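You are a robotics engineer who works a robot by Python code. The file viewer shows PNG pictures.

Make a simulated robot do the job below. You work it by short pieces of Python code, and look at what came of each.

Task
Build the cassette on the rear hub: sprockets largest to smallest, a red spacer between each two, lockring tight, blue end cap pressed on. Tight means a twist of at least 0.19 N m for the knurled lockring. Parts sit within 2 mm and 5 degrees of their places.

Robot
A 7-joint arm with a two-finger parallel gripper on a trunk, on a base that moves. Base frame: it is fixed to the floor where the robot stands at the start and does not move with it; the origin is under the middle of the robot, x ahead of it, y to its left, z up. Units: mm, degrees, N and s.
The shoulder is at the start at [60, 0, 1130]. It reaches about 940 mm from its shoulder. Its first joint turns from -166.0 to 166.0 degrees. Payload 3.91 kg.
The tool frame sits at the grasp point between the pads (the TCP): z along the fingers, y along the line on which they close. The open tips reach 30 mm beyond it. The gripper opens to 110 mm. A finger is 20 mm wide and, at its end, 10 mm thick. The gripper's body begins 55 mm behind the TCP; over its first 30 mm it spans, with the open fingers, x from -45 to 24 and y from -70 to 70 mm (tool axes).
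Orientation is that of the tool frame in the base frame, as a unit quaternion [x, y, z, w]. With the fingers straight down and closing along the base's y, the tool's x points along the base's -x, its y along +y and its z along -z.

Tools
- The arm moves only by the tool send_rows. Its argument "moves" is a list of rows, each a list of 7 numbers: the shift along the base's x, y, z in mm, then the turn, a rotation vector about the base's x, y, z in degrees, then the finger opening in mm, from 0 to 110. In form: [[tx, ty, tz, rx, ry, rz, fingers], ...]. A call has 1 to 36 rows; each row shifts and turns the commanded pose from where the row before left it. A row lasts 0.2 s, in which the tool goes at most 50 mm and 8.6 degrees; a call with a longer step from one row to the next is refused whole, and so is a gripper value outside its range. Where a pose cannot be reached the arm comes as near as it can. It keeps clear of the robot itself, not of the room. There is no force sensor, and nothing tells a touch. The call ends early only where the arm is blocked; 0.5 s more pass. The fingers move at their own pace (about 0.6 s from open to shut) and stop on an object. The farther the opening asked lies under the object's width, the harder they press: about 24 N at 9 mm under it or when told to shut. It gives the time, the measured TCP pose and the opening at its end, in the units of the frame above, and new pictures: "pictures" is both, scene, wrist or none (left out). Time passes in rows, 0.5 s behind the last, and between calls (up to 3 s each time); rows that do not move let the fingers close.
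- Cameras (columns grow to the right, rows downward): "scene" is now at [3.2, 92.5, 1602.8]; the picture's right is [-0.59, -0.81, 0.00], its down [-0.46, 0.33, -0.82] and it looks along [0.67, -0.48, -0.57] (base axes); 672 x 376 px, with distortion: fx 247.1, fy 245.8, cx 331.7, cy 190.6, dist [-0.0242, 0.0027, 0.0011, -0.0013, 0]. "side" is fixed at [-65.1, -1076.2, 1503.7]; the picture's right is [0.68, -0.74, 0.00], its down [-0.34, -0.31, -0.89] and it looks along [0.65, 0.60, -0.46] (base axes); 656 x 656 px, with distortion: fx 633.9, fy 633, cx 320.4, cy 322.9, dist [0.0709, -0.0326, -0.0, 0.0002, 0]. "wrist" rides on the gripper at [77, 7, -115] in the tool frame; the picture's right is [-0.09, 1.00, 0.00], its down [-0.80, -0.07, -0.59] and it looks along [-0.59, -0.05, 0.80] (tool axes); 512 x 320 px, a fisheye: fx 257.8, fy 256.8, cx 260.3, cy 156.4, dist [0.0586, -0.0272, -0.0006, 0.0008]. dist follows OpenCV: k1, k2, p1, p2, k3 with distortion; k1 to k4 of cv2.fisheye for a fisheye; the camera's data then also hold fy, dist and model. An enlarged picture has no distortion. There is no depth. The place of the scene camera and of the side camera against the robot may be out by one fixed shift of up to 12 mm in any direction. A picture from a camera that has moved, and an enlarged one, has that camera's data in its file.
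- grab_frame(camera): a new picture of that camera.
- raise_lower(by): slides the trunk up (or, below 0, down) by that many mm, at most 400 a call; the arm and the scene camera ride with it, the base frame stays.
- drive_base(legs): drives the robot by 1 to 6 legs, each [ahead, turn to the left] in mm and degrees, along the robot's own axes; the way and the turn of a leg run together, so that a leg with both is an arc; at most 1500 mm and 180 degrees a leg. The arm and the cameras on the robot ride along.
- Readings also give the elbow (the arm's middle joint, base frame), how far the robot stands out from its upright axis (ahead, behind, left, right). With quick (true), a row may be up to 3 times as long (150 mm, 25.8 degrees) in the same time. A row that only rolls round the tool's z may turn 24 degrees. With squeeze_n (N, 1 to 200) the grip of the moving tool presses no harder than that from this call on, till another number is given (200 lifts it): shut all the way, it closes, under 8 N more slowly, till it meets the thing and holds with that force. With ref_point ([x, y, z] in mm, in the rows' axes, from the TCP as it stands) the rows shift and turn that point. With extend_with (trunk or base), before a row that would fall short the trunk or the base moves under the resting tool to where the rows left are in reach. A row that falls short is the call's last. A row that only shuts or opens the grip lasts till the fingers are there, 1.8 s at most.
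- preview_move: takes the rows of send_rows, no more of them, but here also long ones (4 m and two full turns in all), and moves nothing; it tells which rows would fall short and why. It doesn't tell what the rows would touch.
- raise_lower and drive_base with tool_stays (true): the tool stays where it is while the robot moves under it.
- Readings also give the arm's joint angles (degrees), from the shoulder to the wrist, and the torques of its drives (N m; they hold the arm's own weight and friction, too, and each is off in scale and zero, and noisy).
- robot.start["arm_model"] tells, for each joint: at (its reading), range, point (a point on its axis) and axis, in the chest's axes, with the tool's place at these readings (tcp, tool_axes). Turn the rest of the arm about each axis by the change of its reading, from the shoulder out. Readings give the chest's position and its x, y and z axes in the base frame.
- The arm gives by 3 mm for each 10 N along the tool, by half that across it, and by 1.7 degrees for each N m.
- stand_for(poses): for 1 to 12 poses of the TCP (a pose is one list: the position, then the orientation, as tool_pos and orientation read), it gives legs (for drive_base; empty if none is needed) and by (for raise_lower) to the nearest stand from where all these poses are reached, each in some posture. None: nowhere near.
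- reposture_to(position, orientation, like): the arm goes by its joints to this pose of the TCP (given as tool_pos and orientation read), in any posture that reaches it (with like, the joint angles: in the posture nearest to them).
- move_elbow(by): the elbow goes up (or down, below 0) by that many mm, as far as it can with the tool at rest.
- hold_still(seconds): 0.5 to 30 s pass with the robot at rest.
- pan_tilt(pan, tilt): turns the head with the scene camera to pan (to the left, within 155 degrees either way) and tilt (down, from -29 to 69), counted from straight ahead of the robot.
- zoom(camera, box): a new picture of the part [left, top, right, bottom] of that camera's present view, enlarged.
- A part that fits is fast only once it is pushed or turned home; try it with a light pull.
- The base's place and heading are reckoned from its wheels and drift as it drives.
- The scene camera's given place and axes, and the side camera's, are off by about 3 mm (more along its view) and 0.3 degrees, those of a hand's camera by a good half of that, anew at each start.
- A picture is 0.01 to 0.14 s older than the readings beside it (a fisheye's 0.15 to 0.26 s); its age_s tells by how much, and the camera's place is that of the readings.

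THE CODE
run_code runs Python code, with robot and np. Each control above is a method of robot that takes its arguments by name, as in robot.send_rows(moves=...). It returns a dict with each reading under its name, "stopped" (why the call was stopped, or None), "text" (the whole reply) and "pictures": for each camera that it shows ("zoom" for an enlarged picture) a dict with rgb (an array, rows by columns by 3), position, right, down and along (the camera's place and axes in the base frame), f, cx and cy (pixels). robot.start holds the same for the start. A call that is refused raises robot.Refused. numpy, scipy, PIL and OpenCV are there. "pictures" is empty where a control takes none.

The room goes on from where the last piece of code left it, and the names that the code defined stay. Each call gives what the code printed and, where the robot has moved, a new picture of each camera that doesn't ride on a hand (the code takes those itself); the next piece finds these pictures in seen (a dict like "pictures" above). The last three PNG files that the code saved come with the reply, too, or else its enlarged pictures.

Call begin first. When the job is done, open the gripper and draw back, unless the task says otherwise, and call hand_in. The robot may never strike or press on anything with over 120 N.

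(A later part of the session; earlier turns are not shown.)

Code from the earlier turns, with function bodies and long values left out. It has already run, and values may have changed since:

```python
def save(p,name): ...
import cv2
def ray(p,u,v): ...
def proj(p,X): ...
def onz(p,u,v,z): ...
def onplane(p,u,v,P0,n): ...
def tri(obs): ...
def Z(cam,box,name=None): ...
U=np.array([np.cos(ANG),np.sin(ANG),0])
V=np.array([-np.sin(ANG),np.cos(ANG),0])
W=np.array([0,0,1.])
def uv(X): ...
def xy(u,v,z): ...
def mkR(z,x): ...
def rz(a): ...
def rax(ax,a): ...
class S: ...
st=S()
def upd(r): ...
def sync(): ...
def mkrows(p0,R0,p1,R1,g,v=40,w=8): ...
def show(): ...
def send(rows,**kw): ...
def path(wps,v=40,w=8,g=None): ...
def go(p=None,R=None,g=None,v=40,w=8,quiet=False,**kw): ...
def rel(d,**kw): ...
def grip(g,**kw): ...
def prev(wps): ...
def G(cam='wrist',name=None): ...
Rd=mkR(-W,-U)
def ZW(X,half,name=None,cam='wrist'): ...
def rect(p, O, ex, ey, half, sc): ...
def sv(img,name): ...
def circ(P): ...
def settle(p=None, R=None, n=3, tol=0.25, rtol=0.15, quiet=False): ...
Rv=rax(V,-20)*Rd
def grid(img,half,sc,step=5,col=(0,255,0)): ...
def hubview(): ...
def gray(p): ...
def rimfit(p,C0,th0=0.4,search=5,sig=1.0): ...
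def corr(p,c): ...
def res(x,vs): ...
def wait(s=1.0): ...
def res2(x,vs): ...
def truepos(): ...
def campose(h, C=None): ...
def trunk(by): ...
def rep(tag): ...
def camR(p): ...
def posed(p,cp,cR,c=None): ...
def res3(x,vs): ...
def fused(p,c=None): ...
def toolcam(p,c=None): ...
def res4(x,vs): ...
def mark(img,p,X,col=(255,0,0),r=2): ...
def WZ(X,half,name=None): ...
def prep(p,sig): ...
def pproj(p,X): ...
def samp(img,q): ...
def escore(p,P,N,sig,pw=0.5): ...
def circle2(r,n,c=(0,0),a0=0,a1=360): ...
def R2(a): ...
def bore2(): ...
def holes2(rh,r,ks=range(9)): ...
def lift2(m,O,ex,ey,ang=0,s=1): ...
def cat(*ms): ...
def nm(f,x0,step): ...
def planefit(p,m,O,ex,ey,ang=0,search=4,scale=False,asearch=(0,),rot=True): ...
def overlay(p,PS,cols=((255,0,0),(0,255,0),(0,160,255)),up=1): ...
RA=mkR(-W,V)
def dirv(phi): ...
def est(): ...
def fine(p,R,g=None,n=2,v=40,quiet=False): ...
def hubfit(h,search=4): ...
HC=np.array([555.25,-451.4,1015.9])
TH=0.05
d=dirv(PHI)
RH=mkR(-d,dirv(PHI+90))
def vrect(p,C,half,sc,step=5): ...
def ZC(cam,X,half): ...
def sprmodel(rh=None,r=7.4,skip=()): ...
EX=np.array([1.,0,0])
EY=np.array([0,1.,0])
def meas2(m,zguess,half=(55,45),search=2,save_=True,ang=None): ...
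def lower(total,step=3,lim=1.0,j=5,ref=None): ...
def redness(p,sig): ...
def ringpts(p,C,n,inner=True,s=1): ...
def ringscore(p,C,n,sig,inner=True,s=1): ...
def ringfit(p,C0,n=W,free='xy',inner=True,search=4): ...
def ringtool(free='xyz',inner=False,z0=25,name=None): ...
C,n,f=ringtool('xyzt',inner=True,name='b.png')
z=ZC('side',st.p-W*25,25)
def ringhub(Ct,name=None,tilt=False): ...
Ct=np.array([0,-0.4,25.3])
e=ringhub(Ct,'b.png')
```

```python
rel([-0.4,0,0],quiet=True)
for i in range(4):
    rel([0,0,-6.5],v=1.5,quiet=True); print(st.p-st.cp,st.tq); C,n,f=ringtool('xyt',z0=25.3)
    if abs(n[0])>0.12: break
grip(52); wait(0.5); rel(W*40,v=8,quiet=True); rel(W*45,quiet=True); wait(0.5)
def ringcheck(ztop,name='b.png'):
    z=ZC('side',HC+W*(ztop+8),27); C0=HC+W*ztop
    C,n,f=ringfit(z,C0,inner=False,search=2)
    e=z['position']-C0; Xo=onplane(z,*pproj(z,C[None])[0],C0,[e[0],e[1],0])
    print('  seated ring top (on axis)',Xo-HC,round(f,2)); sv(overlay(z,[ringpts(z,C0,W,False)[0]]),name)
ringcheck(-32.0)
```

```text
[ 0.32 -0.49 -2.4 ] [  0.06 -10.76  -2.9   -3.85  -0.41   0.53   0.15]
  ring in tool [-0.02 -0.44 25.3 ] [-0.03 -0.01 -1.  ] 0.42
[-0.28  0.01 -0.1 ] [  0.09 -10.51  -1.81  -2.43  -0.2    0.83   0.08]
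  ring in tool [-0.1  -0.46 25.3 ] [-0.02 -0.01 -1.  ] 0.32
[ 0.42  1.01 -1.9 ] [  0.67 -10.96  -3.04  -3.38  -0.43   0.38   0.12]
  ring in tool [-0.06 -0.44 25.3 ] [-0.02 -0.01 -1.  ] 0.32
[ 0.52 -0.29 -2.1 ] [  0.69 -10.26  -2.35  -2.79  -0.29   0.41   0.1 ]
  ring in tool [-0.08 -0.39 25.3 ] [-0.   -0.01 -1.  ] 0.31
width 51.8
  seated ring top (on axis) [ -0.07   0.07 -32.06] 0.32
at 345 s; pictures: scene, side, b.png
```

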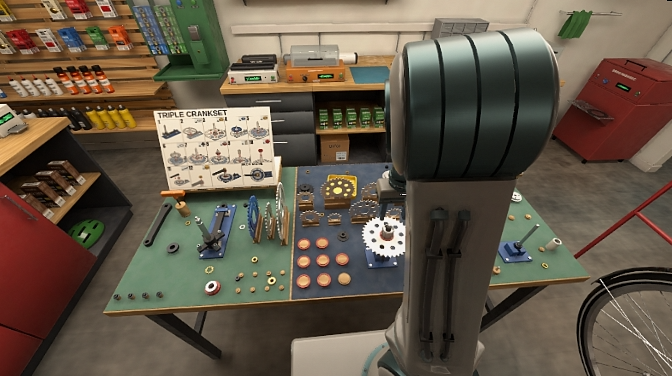

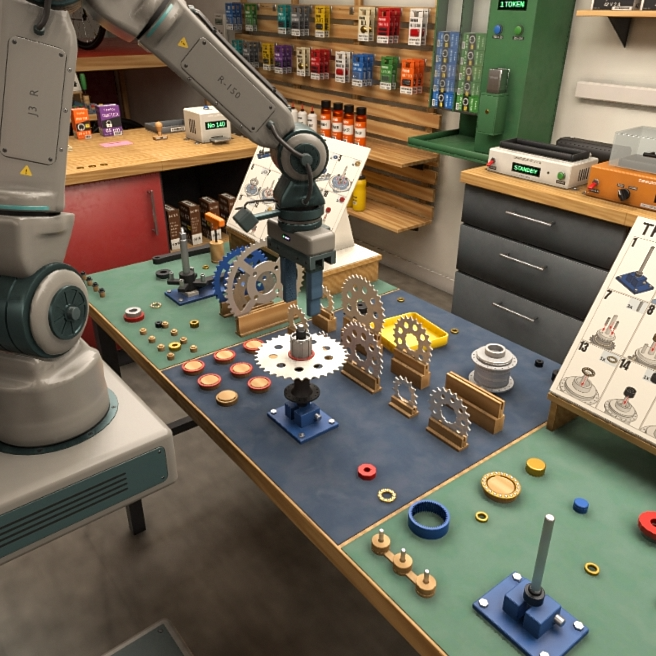

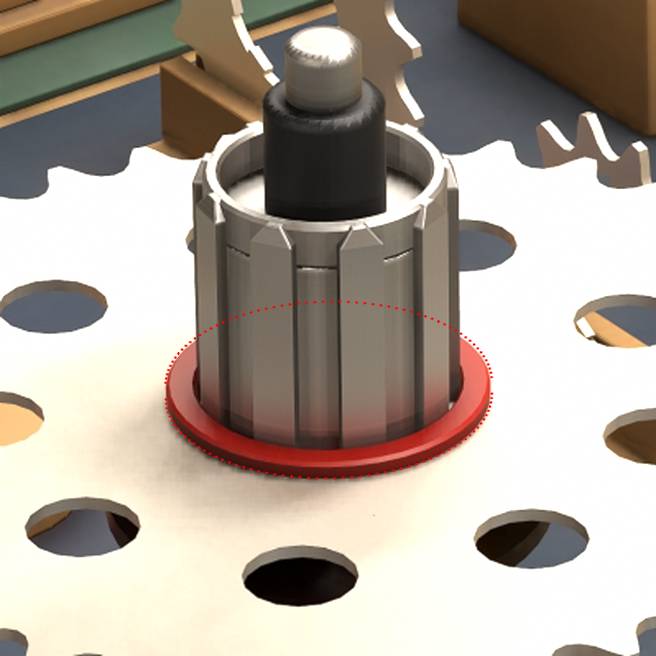

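```python
SP={'B3':(865,-357,929),'F5':(785,-524,896),'F4':(785,-424,886),'F3':(785,-311,911),'F2':(785,-198,879),'F1':(785,-110,891),'B1':(865,-90,911),'B2':(865,-216,942)}
ims=[]; SV={}
go(st.cp*[1,1,0]+W*1130,Rd,g=110,quiet=True)
for k,c in SP.items():
    c=xy(*c); vv=min(uv(c)[1],-130)
    fine(xy(uv(c)[0]-(75 if k[0]=='F' else 55),vv,1100),Rv if k[0]=='B' else rax(V,-8)*Rd,quiet=True)
    a=WZ(c,70); b=WZ(c,28)
    O,an,s,f=planefit(b,bore2(),c,-V,W,search=6,scale=True); print(k,uv(O),round(an,2),round(s,3),round(f,1))
    SV[k]=dict(a=a,b=b,O=O,an=an,s=s)
    ims.append(grid(rect(a,O,-V,W,70,2.5),70,2.5,10))
sv(np.vstack([np.hstack(ims[:4]),np.hstack(ims[4:])]),'a.png')
```

```text
B3 [ 865.   -357.39  930.38] 0.01 0.978 6.4
F5 [ 785.   -523.38  901.12] 0.82 0.978 6.2
F4 [ 785.   -424.68  888.14] 0.07 0.987 6.3
F3 [ 785.   -309.45  913.72] 0.4 0.988 6.6
F2 [ 785.   -198.41  881.41] 0.07 0.992 6.5
F1 [ 785.   -108.86  890.85] 0.88 0.981 6.5
B1 [865.   -91.64 911.63] 0.07 1.001 6.7
B2 [ 865.   -216.55  943.55] -0.06 0.999 9.3
at 376 s; pictures: scene, side, a.png
```

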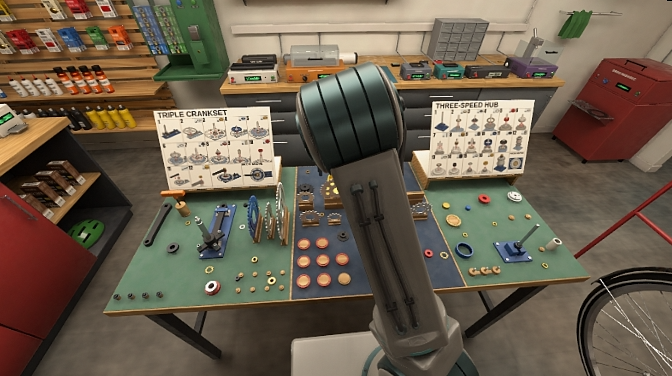

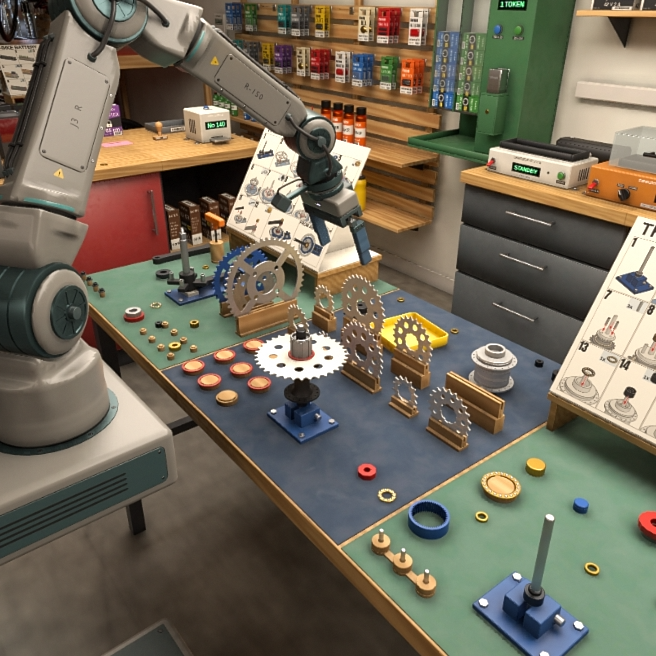

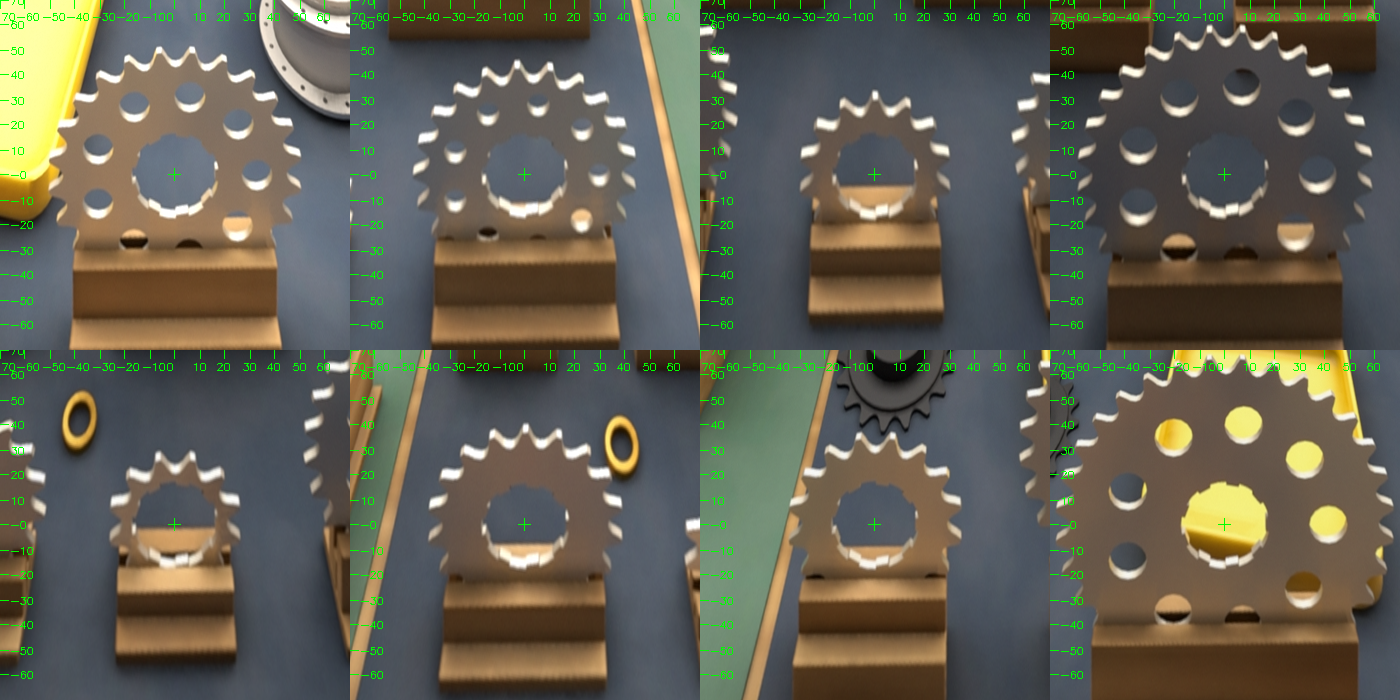

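```python
def edgeon(r_tcp,Rtip,name='a.png'):
    # rectify the cylinder through the tooth tips: shows where the plate lies across the jaw (tool y)
    p=toolcam(Z('wrist',[210,50,320,160]))
    th=np.radians(np.linspace(8,55,600)); y=np.linspace(-6,6,241)
    X=np.stack([np.repeat((Rtip*np.sin(th))[None],len(y),0),np.repeat(y[:,None],len(th),1),np.repeat((r_tcp-Rtip*np.cos(th))[None],len(y),0)],2)
    q=pproj(p,X.reshape(-1,3)).reshape(len(y),len(th),2).astype(np.float32)
    im=cv2.remap(p['rgb'],q[...,0],q[...,1],cv2.INTER_CUBIC)
    for t in range(-5,6):
        r_=int((t+6)*20); cv2.line(im,(0,r_),(600 if t==0 else 15,r_),(255,0,0),1); cv2.putText(im,str(t),(18,r_+4),0,0.4,(255,0,0),1)
    sv(im,name)
c=xy(865.9,-216.5,943.3)
go(c+W*150,RA,g=18,quiet=True); fine(c+W*110,RA,quiet=True)
fine(c+W*67,RA,v=10)
edgeon(67,67)
```

```text
p [ 813.  -366.1 1009.4] uv [ 864.98 -216.34 1009.4 ] err [-0.88  0.32 -0.9 ] rerr [-0.18 -0.15 -0.26] w 17.8 q [-34.2  58.1 -51.1  78.3  46.6  65.1  69.2] tq [ -0.14 -22.27  -6.22  -5.39   0.06   0.07   0.08]
at 386 s; pictures: scene, side, a.png
```

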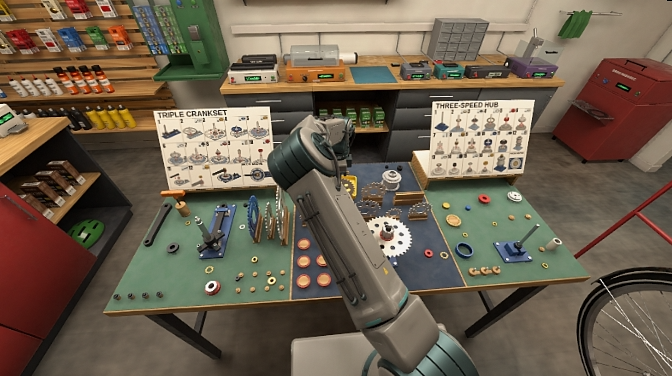

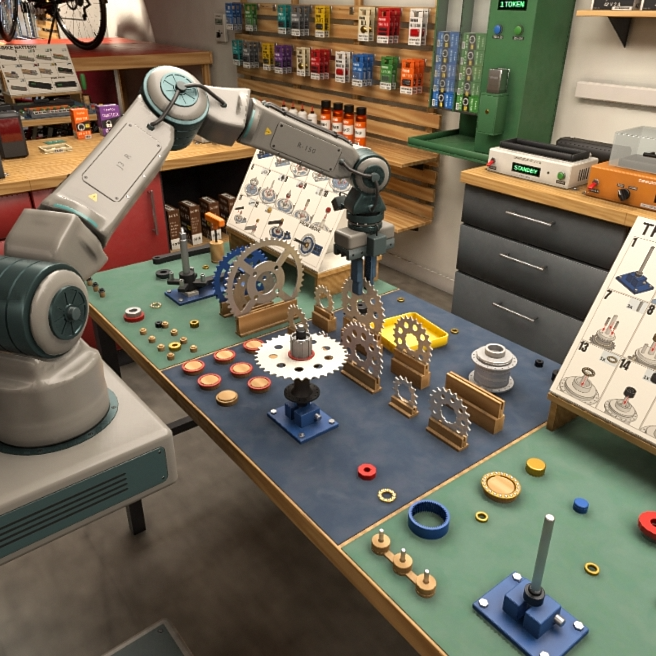

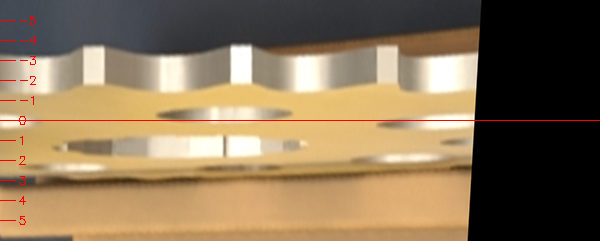

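```python
rel(U*0.6,quiet=True); grip(8); grip(0); wait(0.5); show()
rel(W*6,v=2); rel(W*34,v=6); rel(W*60,v=20,quiet=True); wait(0.5)
edgeon(67,67,'c.png')
go(xy(830,-260,1190),RA,v=25,quiet=True)
go(xy(740,-380,1215),RA,v=25,quiet=True)
go(HC+d*67+W*140,RH,w=6)
fine(HC+d*67+W*28,RH,v=20)
m=sprmodel(41)
X,an=meas2(m,HC[2]+29,half=(48,35),search=3)
```

```text
width 7.7
width 1.7
p [ 814.5 -366.  1010. ] uv [ 866.44 -215.98 1010.  ] err [ 0.03  0.52 -0.3 ] rerr [0.01 0.16 0.06] w 1.6 q [-34.   58.3 -51.   77.5  46.4  65.9  69.3] tq [  0.   -22.78  -6.72  -6.31   0.35  -0.58   0.23]
p [ 813.3 -365.5 1014.9] uv [ 865.17 -215.7  1014.9 ] err [-1.17  1.02 -1.4 ] rerr [-0.18 -0.15 -0.26] w 1.6 q [-34.3  57.7 -51.3  77.9  46.1  65.9  69.5] tq [ -0.24 -23.69  -6.94  -5.98   0.17  -0.23   0.16]
p [ 813.6 -366.4 1048. ] uv [ 865.63 -216.53 1048.  ] err [-0.87  0.12 -2.3 ] rerr [-0.03 -0.32 -0.35] w 1.6 q [-34.5  55.2 -52.4  76.7  44.2  68.8  70.7] tq [  0.16 -23.03  -6.42  -5.87  -0.02  -0.07   0.05]
p [ 530.5 -387.2 1153.6] uv [ 590.68 -287.14 1153.6 ] err [-1.78  1.26 -2.3 ] rerr [ 0.38  0.15 -0.1 ] w 1.6 q [-101.7   66.   -78.9  144.6  -51.9   33.2   51.4] tq [  0.02 -12.03  -7.59  -1.03  -0.64   1.11   0.09]
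p [ 531.4 -389.3 1043.7] uv [ 591.94 -289.04 1043.7 ] err [-0.88 -0.84 -0.2 ] rerr [ 0.04 -0.24  0.23] w 1.6 q [-95.9  79.6 -61.5 141.4 -43.   29.2  62.9] tq [ -0.17 -13.64  -7.63   2.39  -0.36   1.3    0.07]
  side [-0.88  3.09 29.  ] 0.42 11.5
  scene [-1.31  1.85 29.  ] 0.31 10.9
  tri [-1.76  2.1  29.59] [0.03, 0.03]
at 406 s; pictures: scene, side, c.png, a.png, b.png
```

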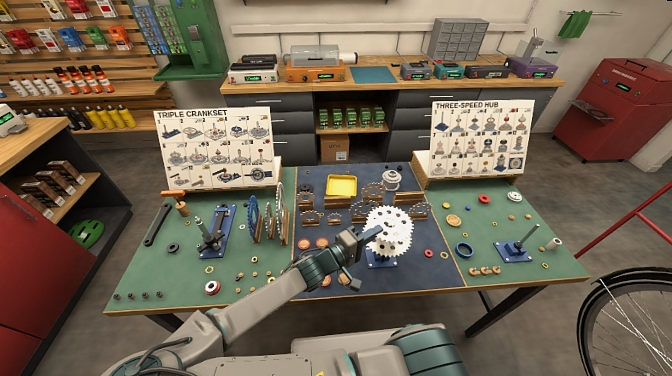

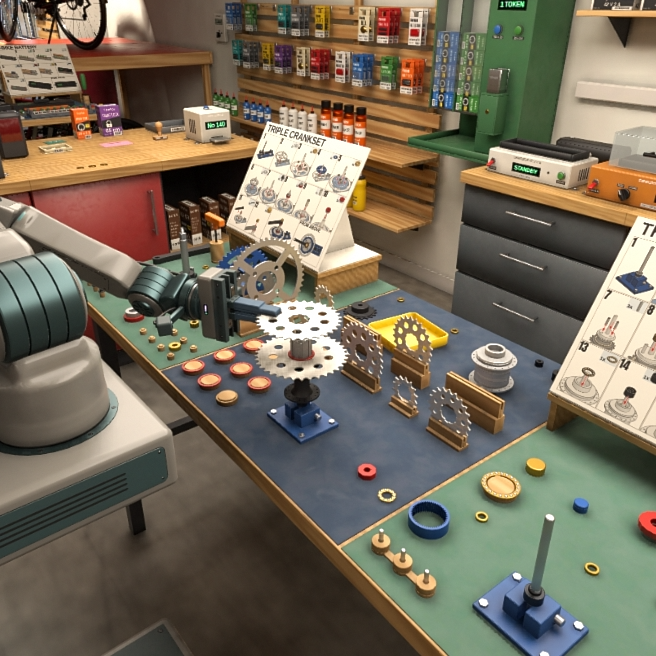

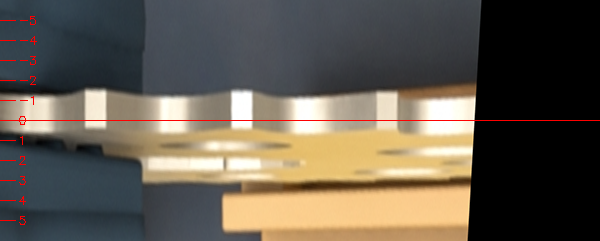

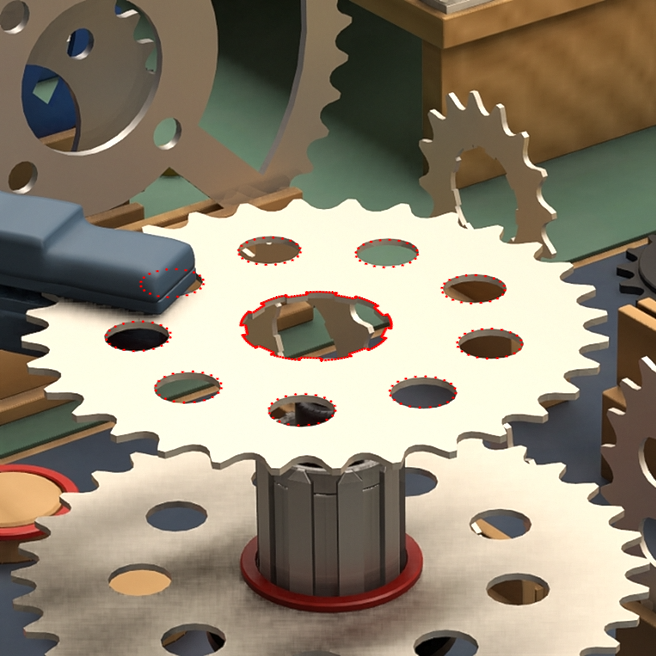

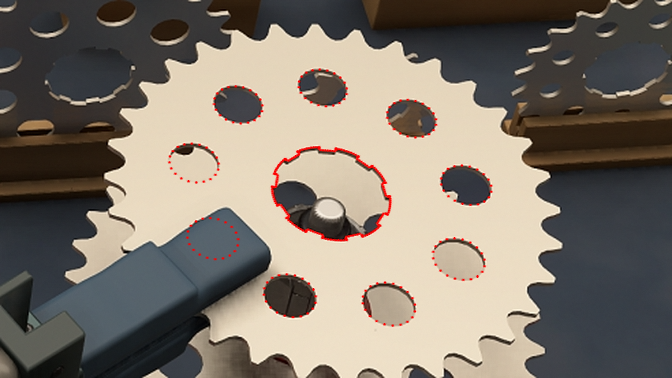

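```python
def insert(m,X,half=(48,35),levels=(14,8,3.4),zend=-0.6,gain=0.9):
    for zl in levels:
        rel([-X[0]*gain,-X[1]*gain,zl-X[2]],v=3,quiet=True); wait(0.6)
        X,an=meas2(m,HC[2]+zl,half=half,save_=False)
    ref=st.tq.copy()
    rel([-X[0]*.7,-X[1]*.7,zend-X[2]],v=0.7,quiet=True); wait(0.6)
    for i in range(4):
        X,an=meas2(m,HC[2]+zend+1,half=half,search=3); print('  dtq',st.tq-ref)
        if X[2]<zend+1.0: break
        rel([-X[0]*.8,-X[1]*.8,0],v=0.5,quiet=True); wait(0.6)
    return X,ref
X,ref=insert(m,X)
sv(ZC('side',HC,22)['rgb'],'c.png')
```

```text
side [ 1.54  2.   14.  ] 0.42 11.3
  scene [ 1.24  0.71 14.  ] 0.32 11.2
  tri [ 0.73  1.   14.66] [0.06, 0.06]
  side [-1.   -1.41  8.  ] 0.42 11.9
  scene [-0.32 -0.32  8.  ] 0.32 10.6
  tri [ 0.01 -0.62  7.33] [0.1, 0.1]
  side [-0.24  0.89  3.4 ] 0.41 10.8
  scene [-0.42 -0.19  3.4 ] 0.31 9.8
  tri [-0.87  0.05  3.96] [0.08, 0.08]
  side [1.2  2.37 0.4 ] 0.93 9.2
  scene [ 0.58 -0.03  0.4 ] 0.48 9.6
  tri [-0.33  0.6   1.68] [0.1, 0.1]
  dtq [-0.05 -0.86  1.82 -1.18  0.32 -1.29 -0.03]
  side [-1.24 -1.1   0.4 ] 0.27 10.2
  scene [-0.22  0.44  0.4 ] 0.13 9.9
  tri [ 0.26  0.1  -0.58] [0.16, 0.16]
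  dtq [-0.59 -0.12 -0.3  -0.56 -0.23 -0.24  0.02]
at 414 s; pictures: scene, side, a.png, b.png, c.png
```

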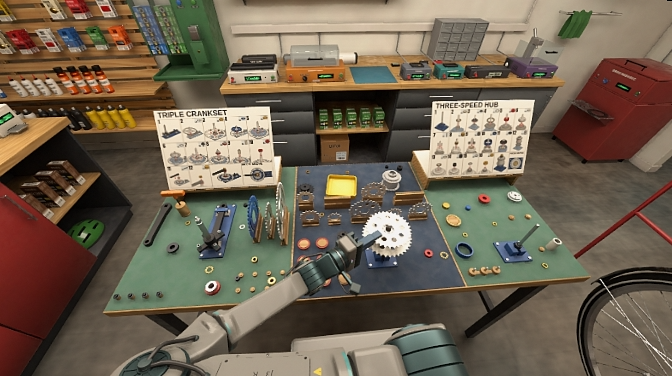

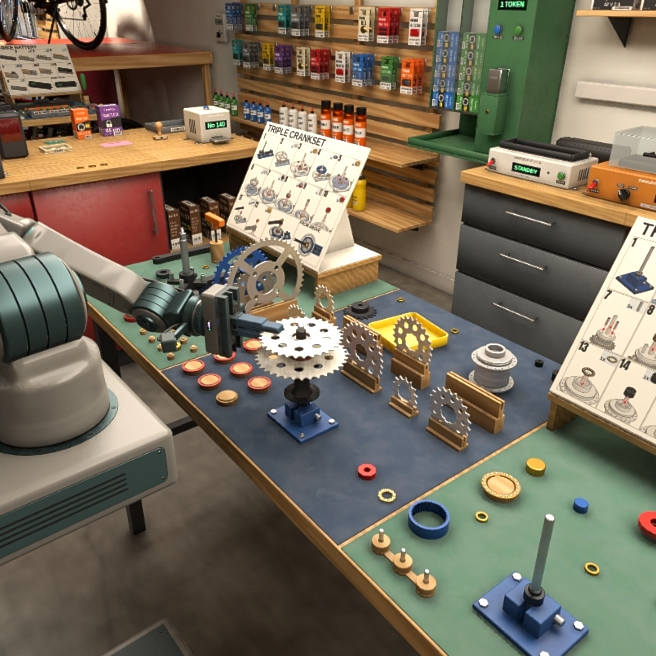

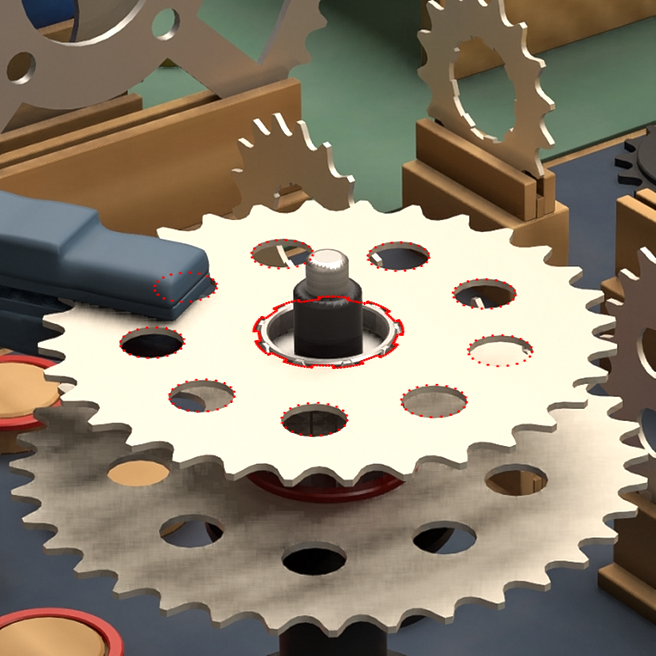

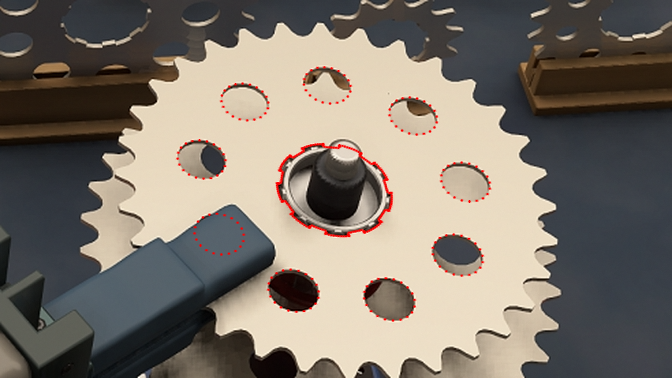

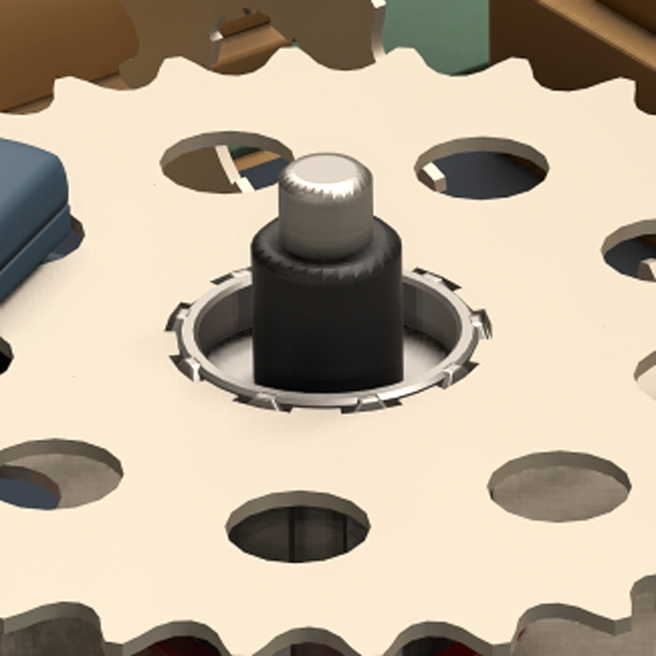

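```python
lower(13.5,4.5,ref=ref[5])
sv(ZC('side',HC-W*20+d*30,45)['rgb'],'c.png')
grip(6); wait(0.3); print(st.tq)
rel(d*50,v=12); wait(0.7)
X,an=meas2(m,HC[2]-30.2,half=(48,35),search=3)
```

```text
down 4.5 err [-2.57 -1.19 -0.07] tq [ -0.91 -13.73  -7.2    3.42  -0.24   1.23   0.12]
  down 9.0 err [-2.47  0.81  2.33] tq [  0.25 -13.31  -7.18   2.73  -0.23   1.37   0.1 ]
  down 13.5 err [-1.47  0.11  0.43] tq [ -0.46 -13.77  -7.4    3.77  -0.3    1.34   0.1 ]
width 6.3
Traceback (most recent call last):
  File "code54", line 4, in <module>
    grip(6); wait(0.3); print(st.tq)
             ~~~~^^^^^
  File "code21", line 2, in wait
    def wait(s=1.0): upd(robot.hold_still(seconds=s))
                         ~~~~~~~~~~~~~~~~^^^^^^^^^^^
Refused: 0.3 is not a number from 0.5 to 30
at 419 s; pictures: scene, side, c.png
```

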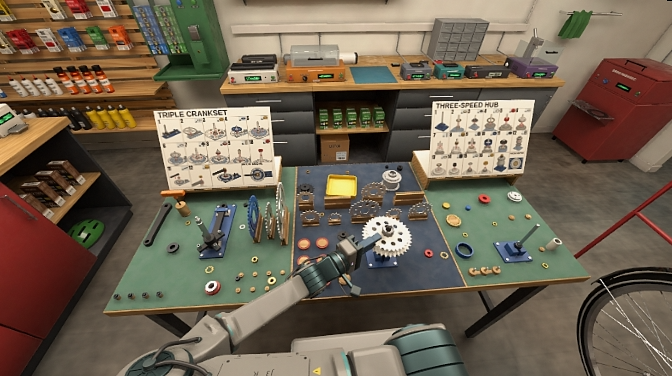

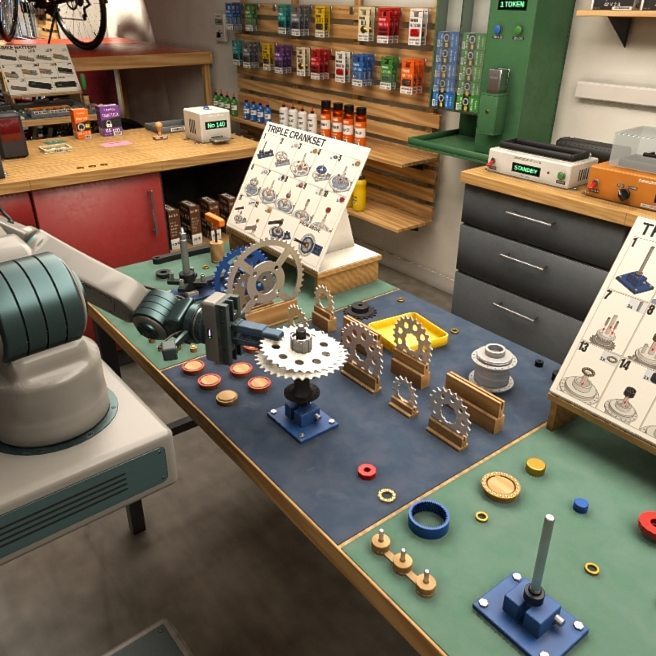

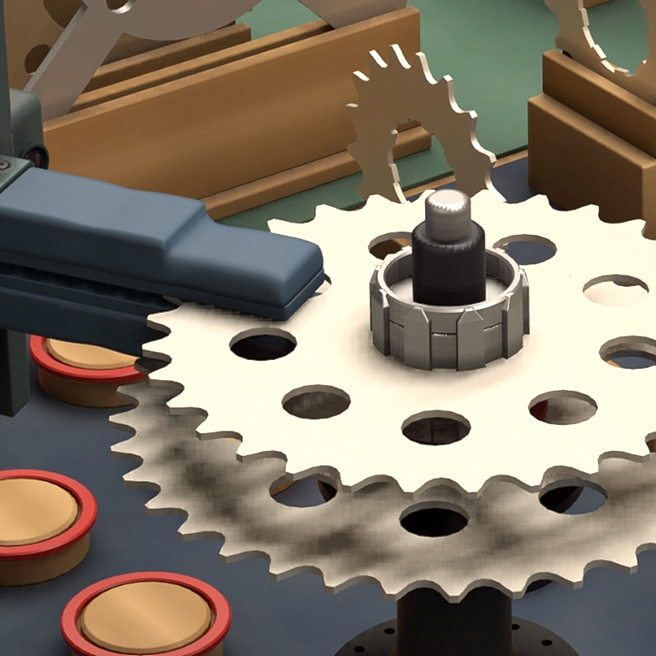

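```python
def wait(s=1.0): upd(robot.hold_still(seconds=max(0.5,s)))
rel(d*50,v=12); wait(0.7)
X,an=meas2(m,HC[2]-30.2,half=(48,35),search=3)
h=WZ(HC-W*25,90); sv(vrect(h,HC-W*25,80,6,10)[240:720],'c.png')
```

```text
p [ 516.8 -344.9 1000.4] uv [ 569.71 -247.93 1000.4 ] err [-0.13 -0.66  0.73] rerr [ 0.06 -0.32  0.47] w 5.3 q [-98.2  78.6 -52.1 136.5 -35.5  38.8  63.2] tq [  0.34 -14.06  -6.89   2.35  -0.44   0.94   0.07]
  side [ -0.16   0.03 -30.2 ] 0.43 8.0
  scene [  0.06  -0.14 -30.2 ] 0.47 8.9
  tri [ -0.04  -0.08 -30.2 ] [0.09, 0.09]
at 421 s; pictures: scene, side, a.png, b.png, c.png
```

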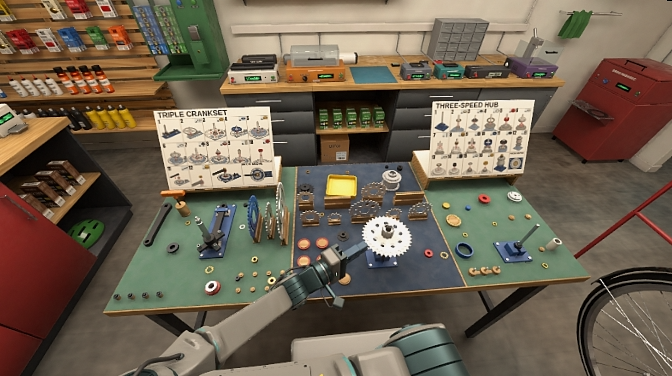

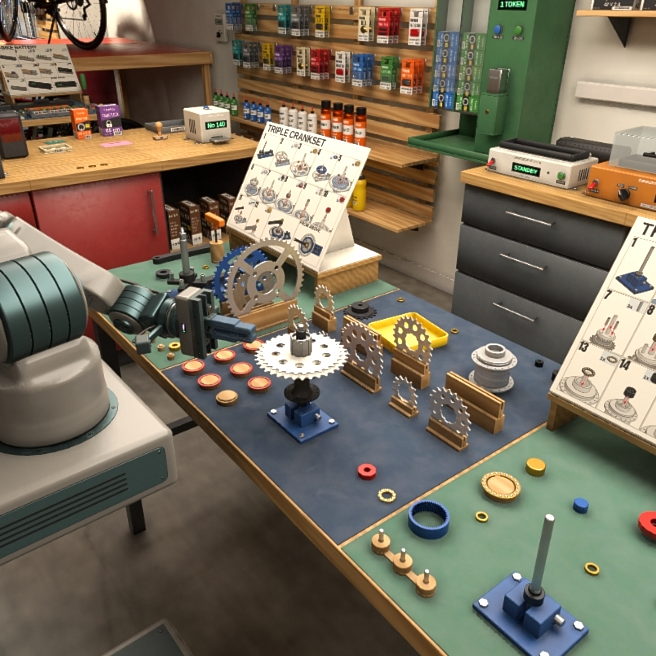

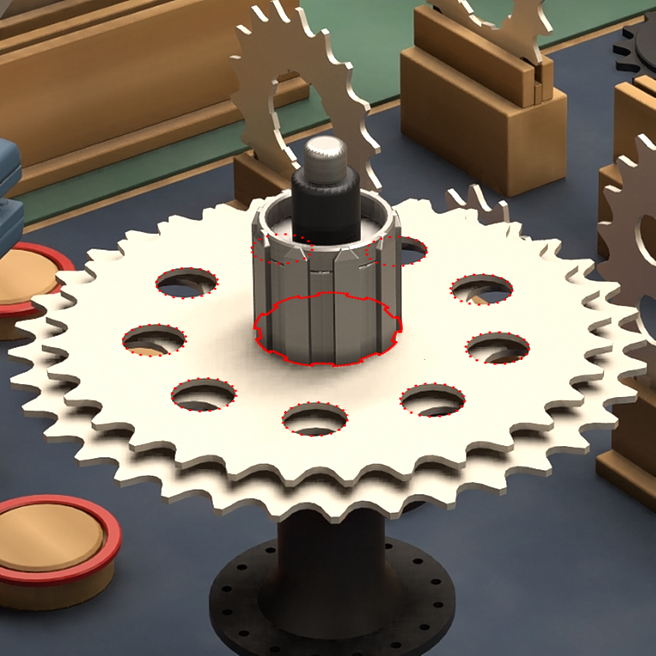

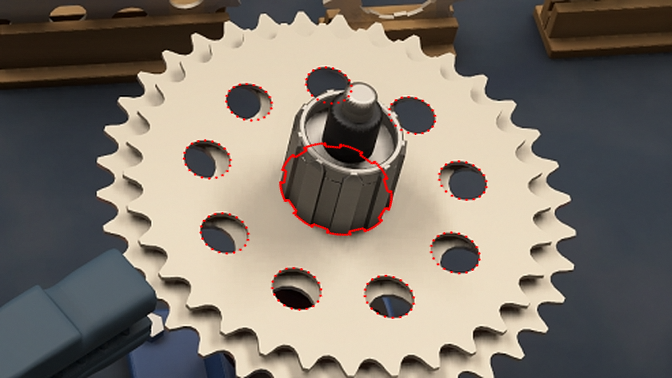

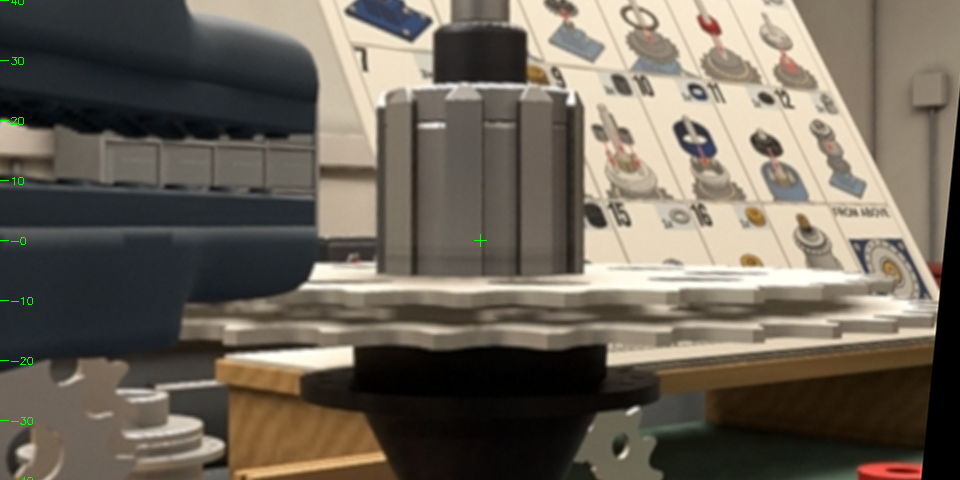

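```python
def pick_spacer(u,v,R,zr=25.0):
    c=xy(u,v,860.8)
    go(xy(u,v,1100),R,g=54,quiet=True); fine(c+W*70,R,quiet=True)
    p=WZ(c,55); C,n,f=ringfit(p,c,free='xyz',inner=False); print('  spacer at',uv(C),round(f,2))
    assert f>0.45 and abs(C[2]-860.8)<2.5
    C,n,f=ringfit(p,c,inner=False)
    go(C+W*36,R,v=10,quiet=True); wait(0.6)
    C,n,f=ringtool(z0=36); assert f>0.45
    rel(st.cR.apply([C[0]*.8,(C[1]+0.4)*.8,C[2]-zr]),v=4,quiet=True); wait(0.6)
    for i in range(3):
        C,n,f=ringtool(z0=zr); e=C-[0,-0.4,zr]
        if abs(e[1])<0.9 and abs(e[0])<1.2 and abs(e[2])<0.6: break
        rel(st.cR.apply(e*0.7),quiet=True); wait(0.6)
    grip(46); grip(0); wait(0.5)
    rel(W*6,v=2,quiet=True); rel(W*30,v=10,quiet=True); wait(0.5)
    C,n,f=ringtool('xyzt',inner=True,z0=zr)
    assert 40.5<st.w<43.5 and f>0.45
    go(xy(u,v,1095),R,quiet=True)
    return C,n
def rimfit2(p,search=3):
    # polarity-free edge fit of the rim (fixed height and size)
    k=np.arange(9)*40.+TH
    ms=[circle2(14.3,60)]+[circle2(15.65,5,a0=a+12,a1=a+32) for a in k]
    O,a,s,f=planefit(p,cat(*ms),HC,EX,EY,search=search,rot=False)
    return O,f
def ringhub(Ct,name=None):
    p=fused(Z('wrist',[190,35,330,175]))
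    C0=p['cp']+p['cR'].apply(Ct)
    C,n,f=ringfit(p,C0,n=p['cR'].apply([0,0,-1]),free='xy',inner=True,search=1)
    x,f2=rimfit(p,HC,search=2.4); X0=np.array([x[0],x[1],HC[2]])
    z=ZC('side',C0,25); Cs,_,fs=ringfit(z,C-X0+HC,inner=True,search=2)
    p2=dict(p); p2['position']=p['position']-(X0-HC)
    X,e=tri([(p2,*pproj(p,C[None])[0]),(z,*pproj(z,Cs[None])[0])])
    print('  ring-hub: readings',C-HC,'wrist',C-X0,'side',Cs-HC,'tri',X-HC,e,'fits',round(f,2),round(f2,2),round(fs,2))
    if name:
        k=np.radians(np.arange(9)*40.+x[2]); T=X0+x[3]*np.stack([15.9*np.cos(k),15.9*np.sin(k),0*k],1)
        a=overlay(p,[ringpts(p,C,n)[0],T]); b=cv2.resize(overlay(z,[ringpts(z,Cs,W)[0]]),(512,512),interpolation=cv2.INTER_AREA)
        sv(np.hstack([a,b]),name)
    return X-HC
def spacer_over(Ct):
    fine(HC+W*(Ct[2]+32)-Rd.apply([Ct[0],Ct[1],0]),Rd,quiet=True)
    rel([0,0,-23],v=6,quiet=True); wait(0.6)
    X=ringhub(Ct); assert np.linalg.norm(X-[0,0,9])<4
    rel([-X[0]*.8,-X[1]*.8,4.5-X[2]],v=2,quiet=True); wait(0.6)
    X=ringhub(Ct,'a.png')
    return X
go(HC+d*125+W*120,RH,quiet=True)
go(xy(622,-213,1130),RA,quiet=True)
r=upd(robot.move_elbow(by=60)); print(st.q,r['elbow'])
Ct,n=pick_spacer(622.5,-214,RA)
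X=spacer_over(Ct)
```

```text
[-62.1  10.2 -55.1 123.3  10.5  51.5  92.6] [280.6, -285.1, 1525.8]
  spacer at [ 623.45 -215.1   860.23] 0.65
  ring in tool [-0.94 -1.63 36.17] [ 0.  0. -1.] 0.65
  ring in tool [-0.2  -0.49 24.89] [ 0.  0. -1.] 0.65
width 46.1
width 41.5
  ring in tool [-0.63 -0.42 25.25] [ 0.01 -0.01 -1.  ] 0.62
  ring-hub: readings [0.69 0.4  9.68] wrist [0.44 0.22 9.68] side [0.84 2.23 9.68] tri [-0.48  0.5  10.9 ] [0.23, 0.23] fits 0.46 -0.19 0.26
  ring-hub: readings [-0.77  1.06  2.4 ] wrist [-0.04  0.69  2.4 ] side [0.64 3.41 2.4 ] tri [-1.26  1.05  4.12] [0.26, 0.26] fits 0.48 -0.43 0.23
at 451 s; pictures: scene, side, a.png
```

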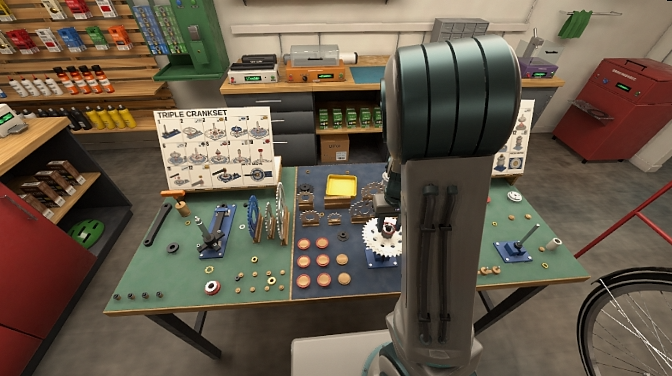

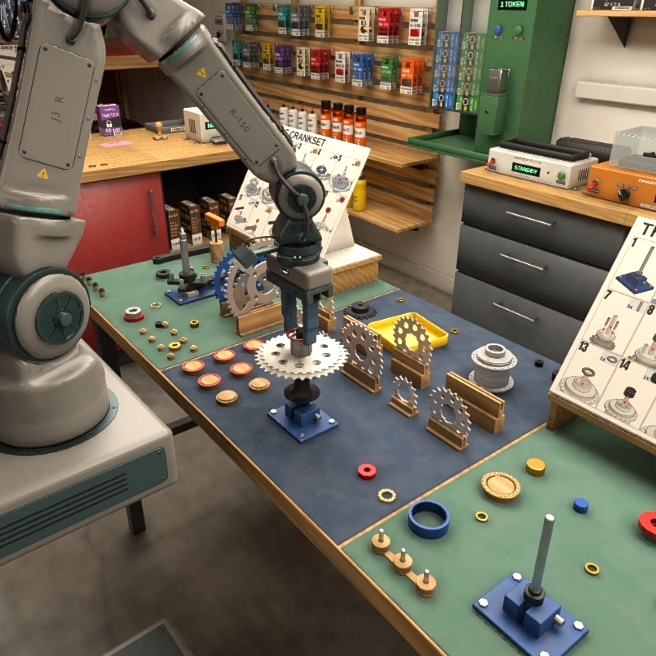

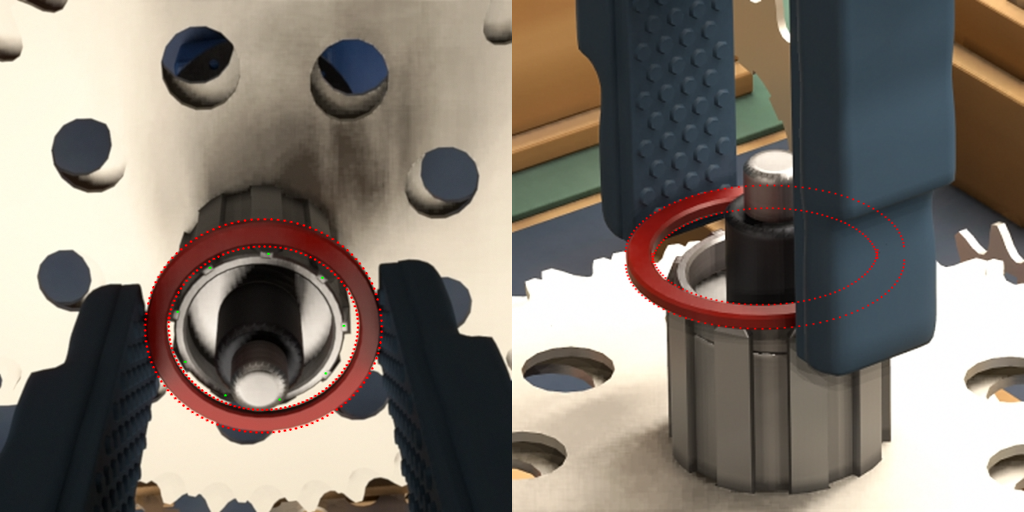

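```python
def spacer_down(Ct,X,zseat):
    # zseat: top of the sprocket beneath, from the rim
    for i in range(3):
        if np.hypot(*X[:2])<0.65: break
        rel([-X[0]*.7,-X[1]*.7,0],quiet=True); wait(0.6); X=ringhub(Ct)
    zend=zseat+1.2+(30-Ct[2])   # ring top with the tips 1.2 mm over the sprocket
    z=X[2]; first=True
    while z>zend+0.05:
        s=min(6.5,z-zend); rel([-X[0]*.5*first,-X[1]*.5*first,-s],v=1.0 if first else 1.6,quiet=True); z-=s; first=False
        wait(0.5); print('  z',round(z,1),st.p-st.cp,st.tq); C,n,f=ringtool('xyt',z0=Ct[2])
        if abs(n[0])>0.1 or (st.p-st.cp)[2]>2.5: print('  TILT/BLOCK'); sv(ZC('side',HC,25)['rgb'],'b.png'); return False
    grip(52); wait(0.5); rel(W*40,v=8,quiet=True); rel(W*45,quiet=True); wait(0.5)
    ringcheck(zseat+2.5); return True
spacer_down(Ct,X,-30.2)
```

```text
ring-hub: readings [ 0.82 -0.99  2.32] wrist [ 0.59 -0.37  2.32] side [1.34 2.19 2.32] tri [-0.52 -0.04  3.95] [0.21, 0.21] fits 0.47 -0.52 0.23
  z -2.6 [-0.53  1.39 -1.16] [ -0.09 -11.93  -1.66  -5.42   0.09  -0.02   0.08]
  ring in tool [-0.73 -0.49 25.25] [-0.02 -0.02 -1.  ] 0.54
  z -9.1 [-0.43  0.09 -0.96] [  0.   -12.29  -1.67  -5.27   0.06  -0.05   0.09]
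  ring in tool [-0.69 -0.47 25.25] [-0.03 -0.01 -1.  ] 0.35
  z -15.6 [-0.83  1.49  1.24] [ -0.19 -12.2   -1.8   -6.33   0.19  -0.62   0.07]
  ring in tool [-0.71 -0.47 25.25] [-0.02 -0.02 -1.  ] 0.32
  z -22.1 [-0.03  0.19 -0.56] [ -0.17 -12.61  -1.78  -5.16   0.04  -0.01   0.08]
  ring in tool [-0.75 -0.46 25.25] [-0.01 -0.03 -1.  ] 0.31
  z -24.3 [-0.13 -0.01  1.15] [  0.68 -11.84  -2.55  -4.38  -0.23  -0.18   0.1 ]
  ring in tool [-0.75 -0.44 25.25] [-0.01 -0.02 -1.  ] 0.31
width 51.4
  seated ring top (on axis) [ -0.01   0.01 -27.72] 0.34
at 464 s; pictures: scene, side, b.png
```

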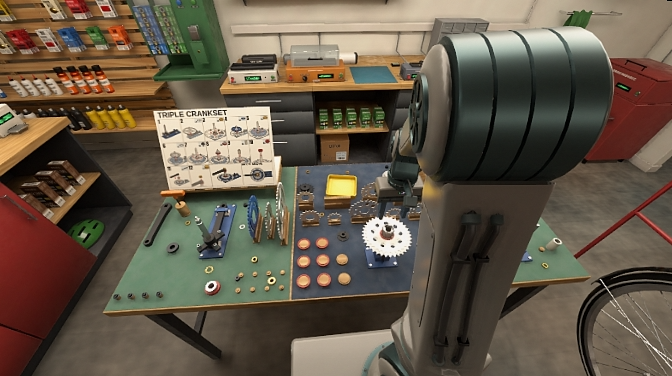

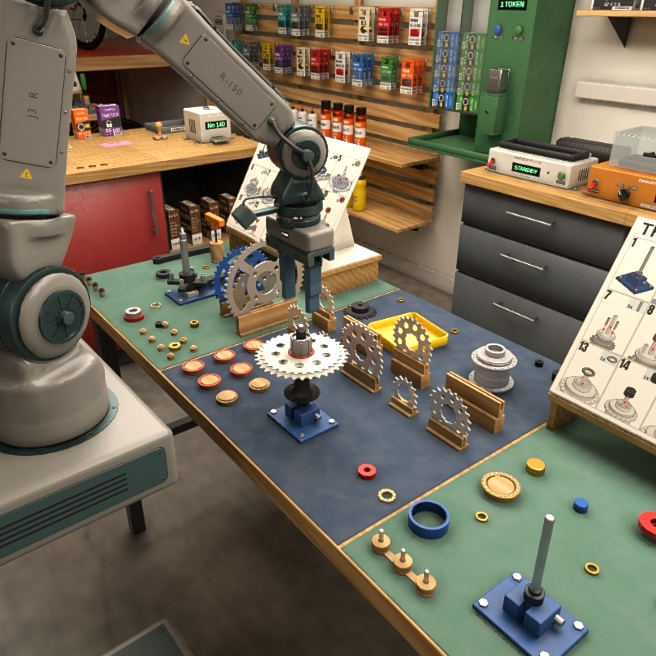

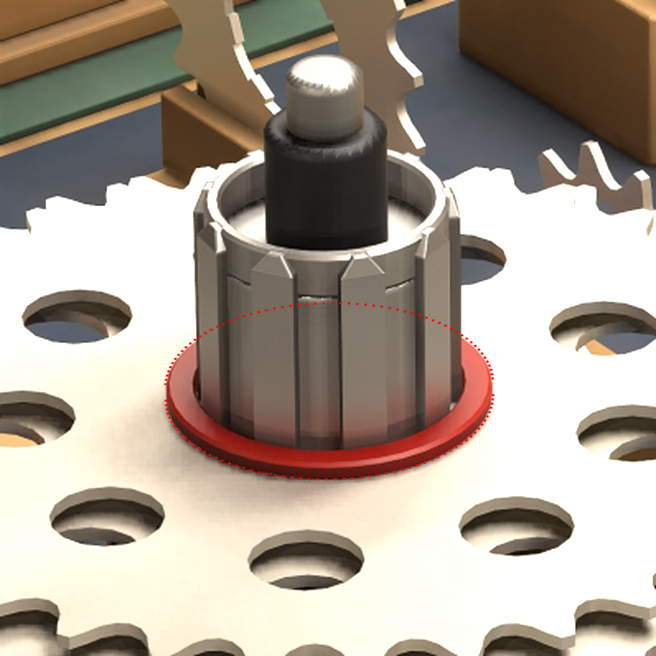

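```python
c=xy(785,-309.6,914.5)
go(c+W*200,RA,g=18,quiet=True); fine(c+W*105,RA,quiet=True)
fine(c+W*60,RA,v=10)
edgeon(60,59)
```

```text
p [ 719.1 -443.4  974.4] uv [ 786.25 -309.05  974.4 ] err [ 1.33  0.32 -0.1 ] rerr [-0.03 -0.32  0.13] w 18.0 q [-26.4  47.8 -41.6 100.1  41.3  48.1  56.9] tq [ -0.05 -19.67  -4.93  -5.23   0.02   0.02   0.1 ]
at 474 s; pictures: scene, side, a.png
```

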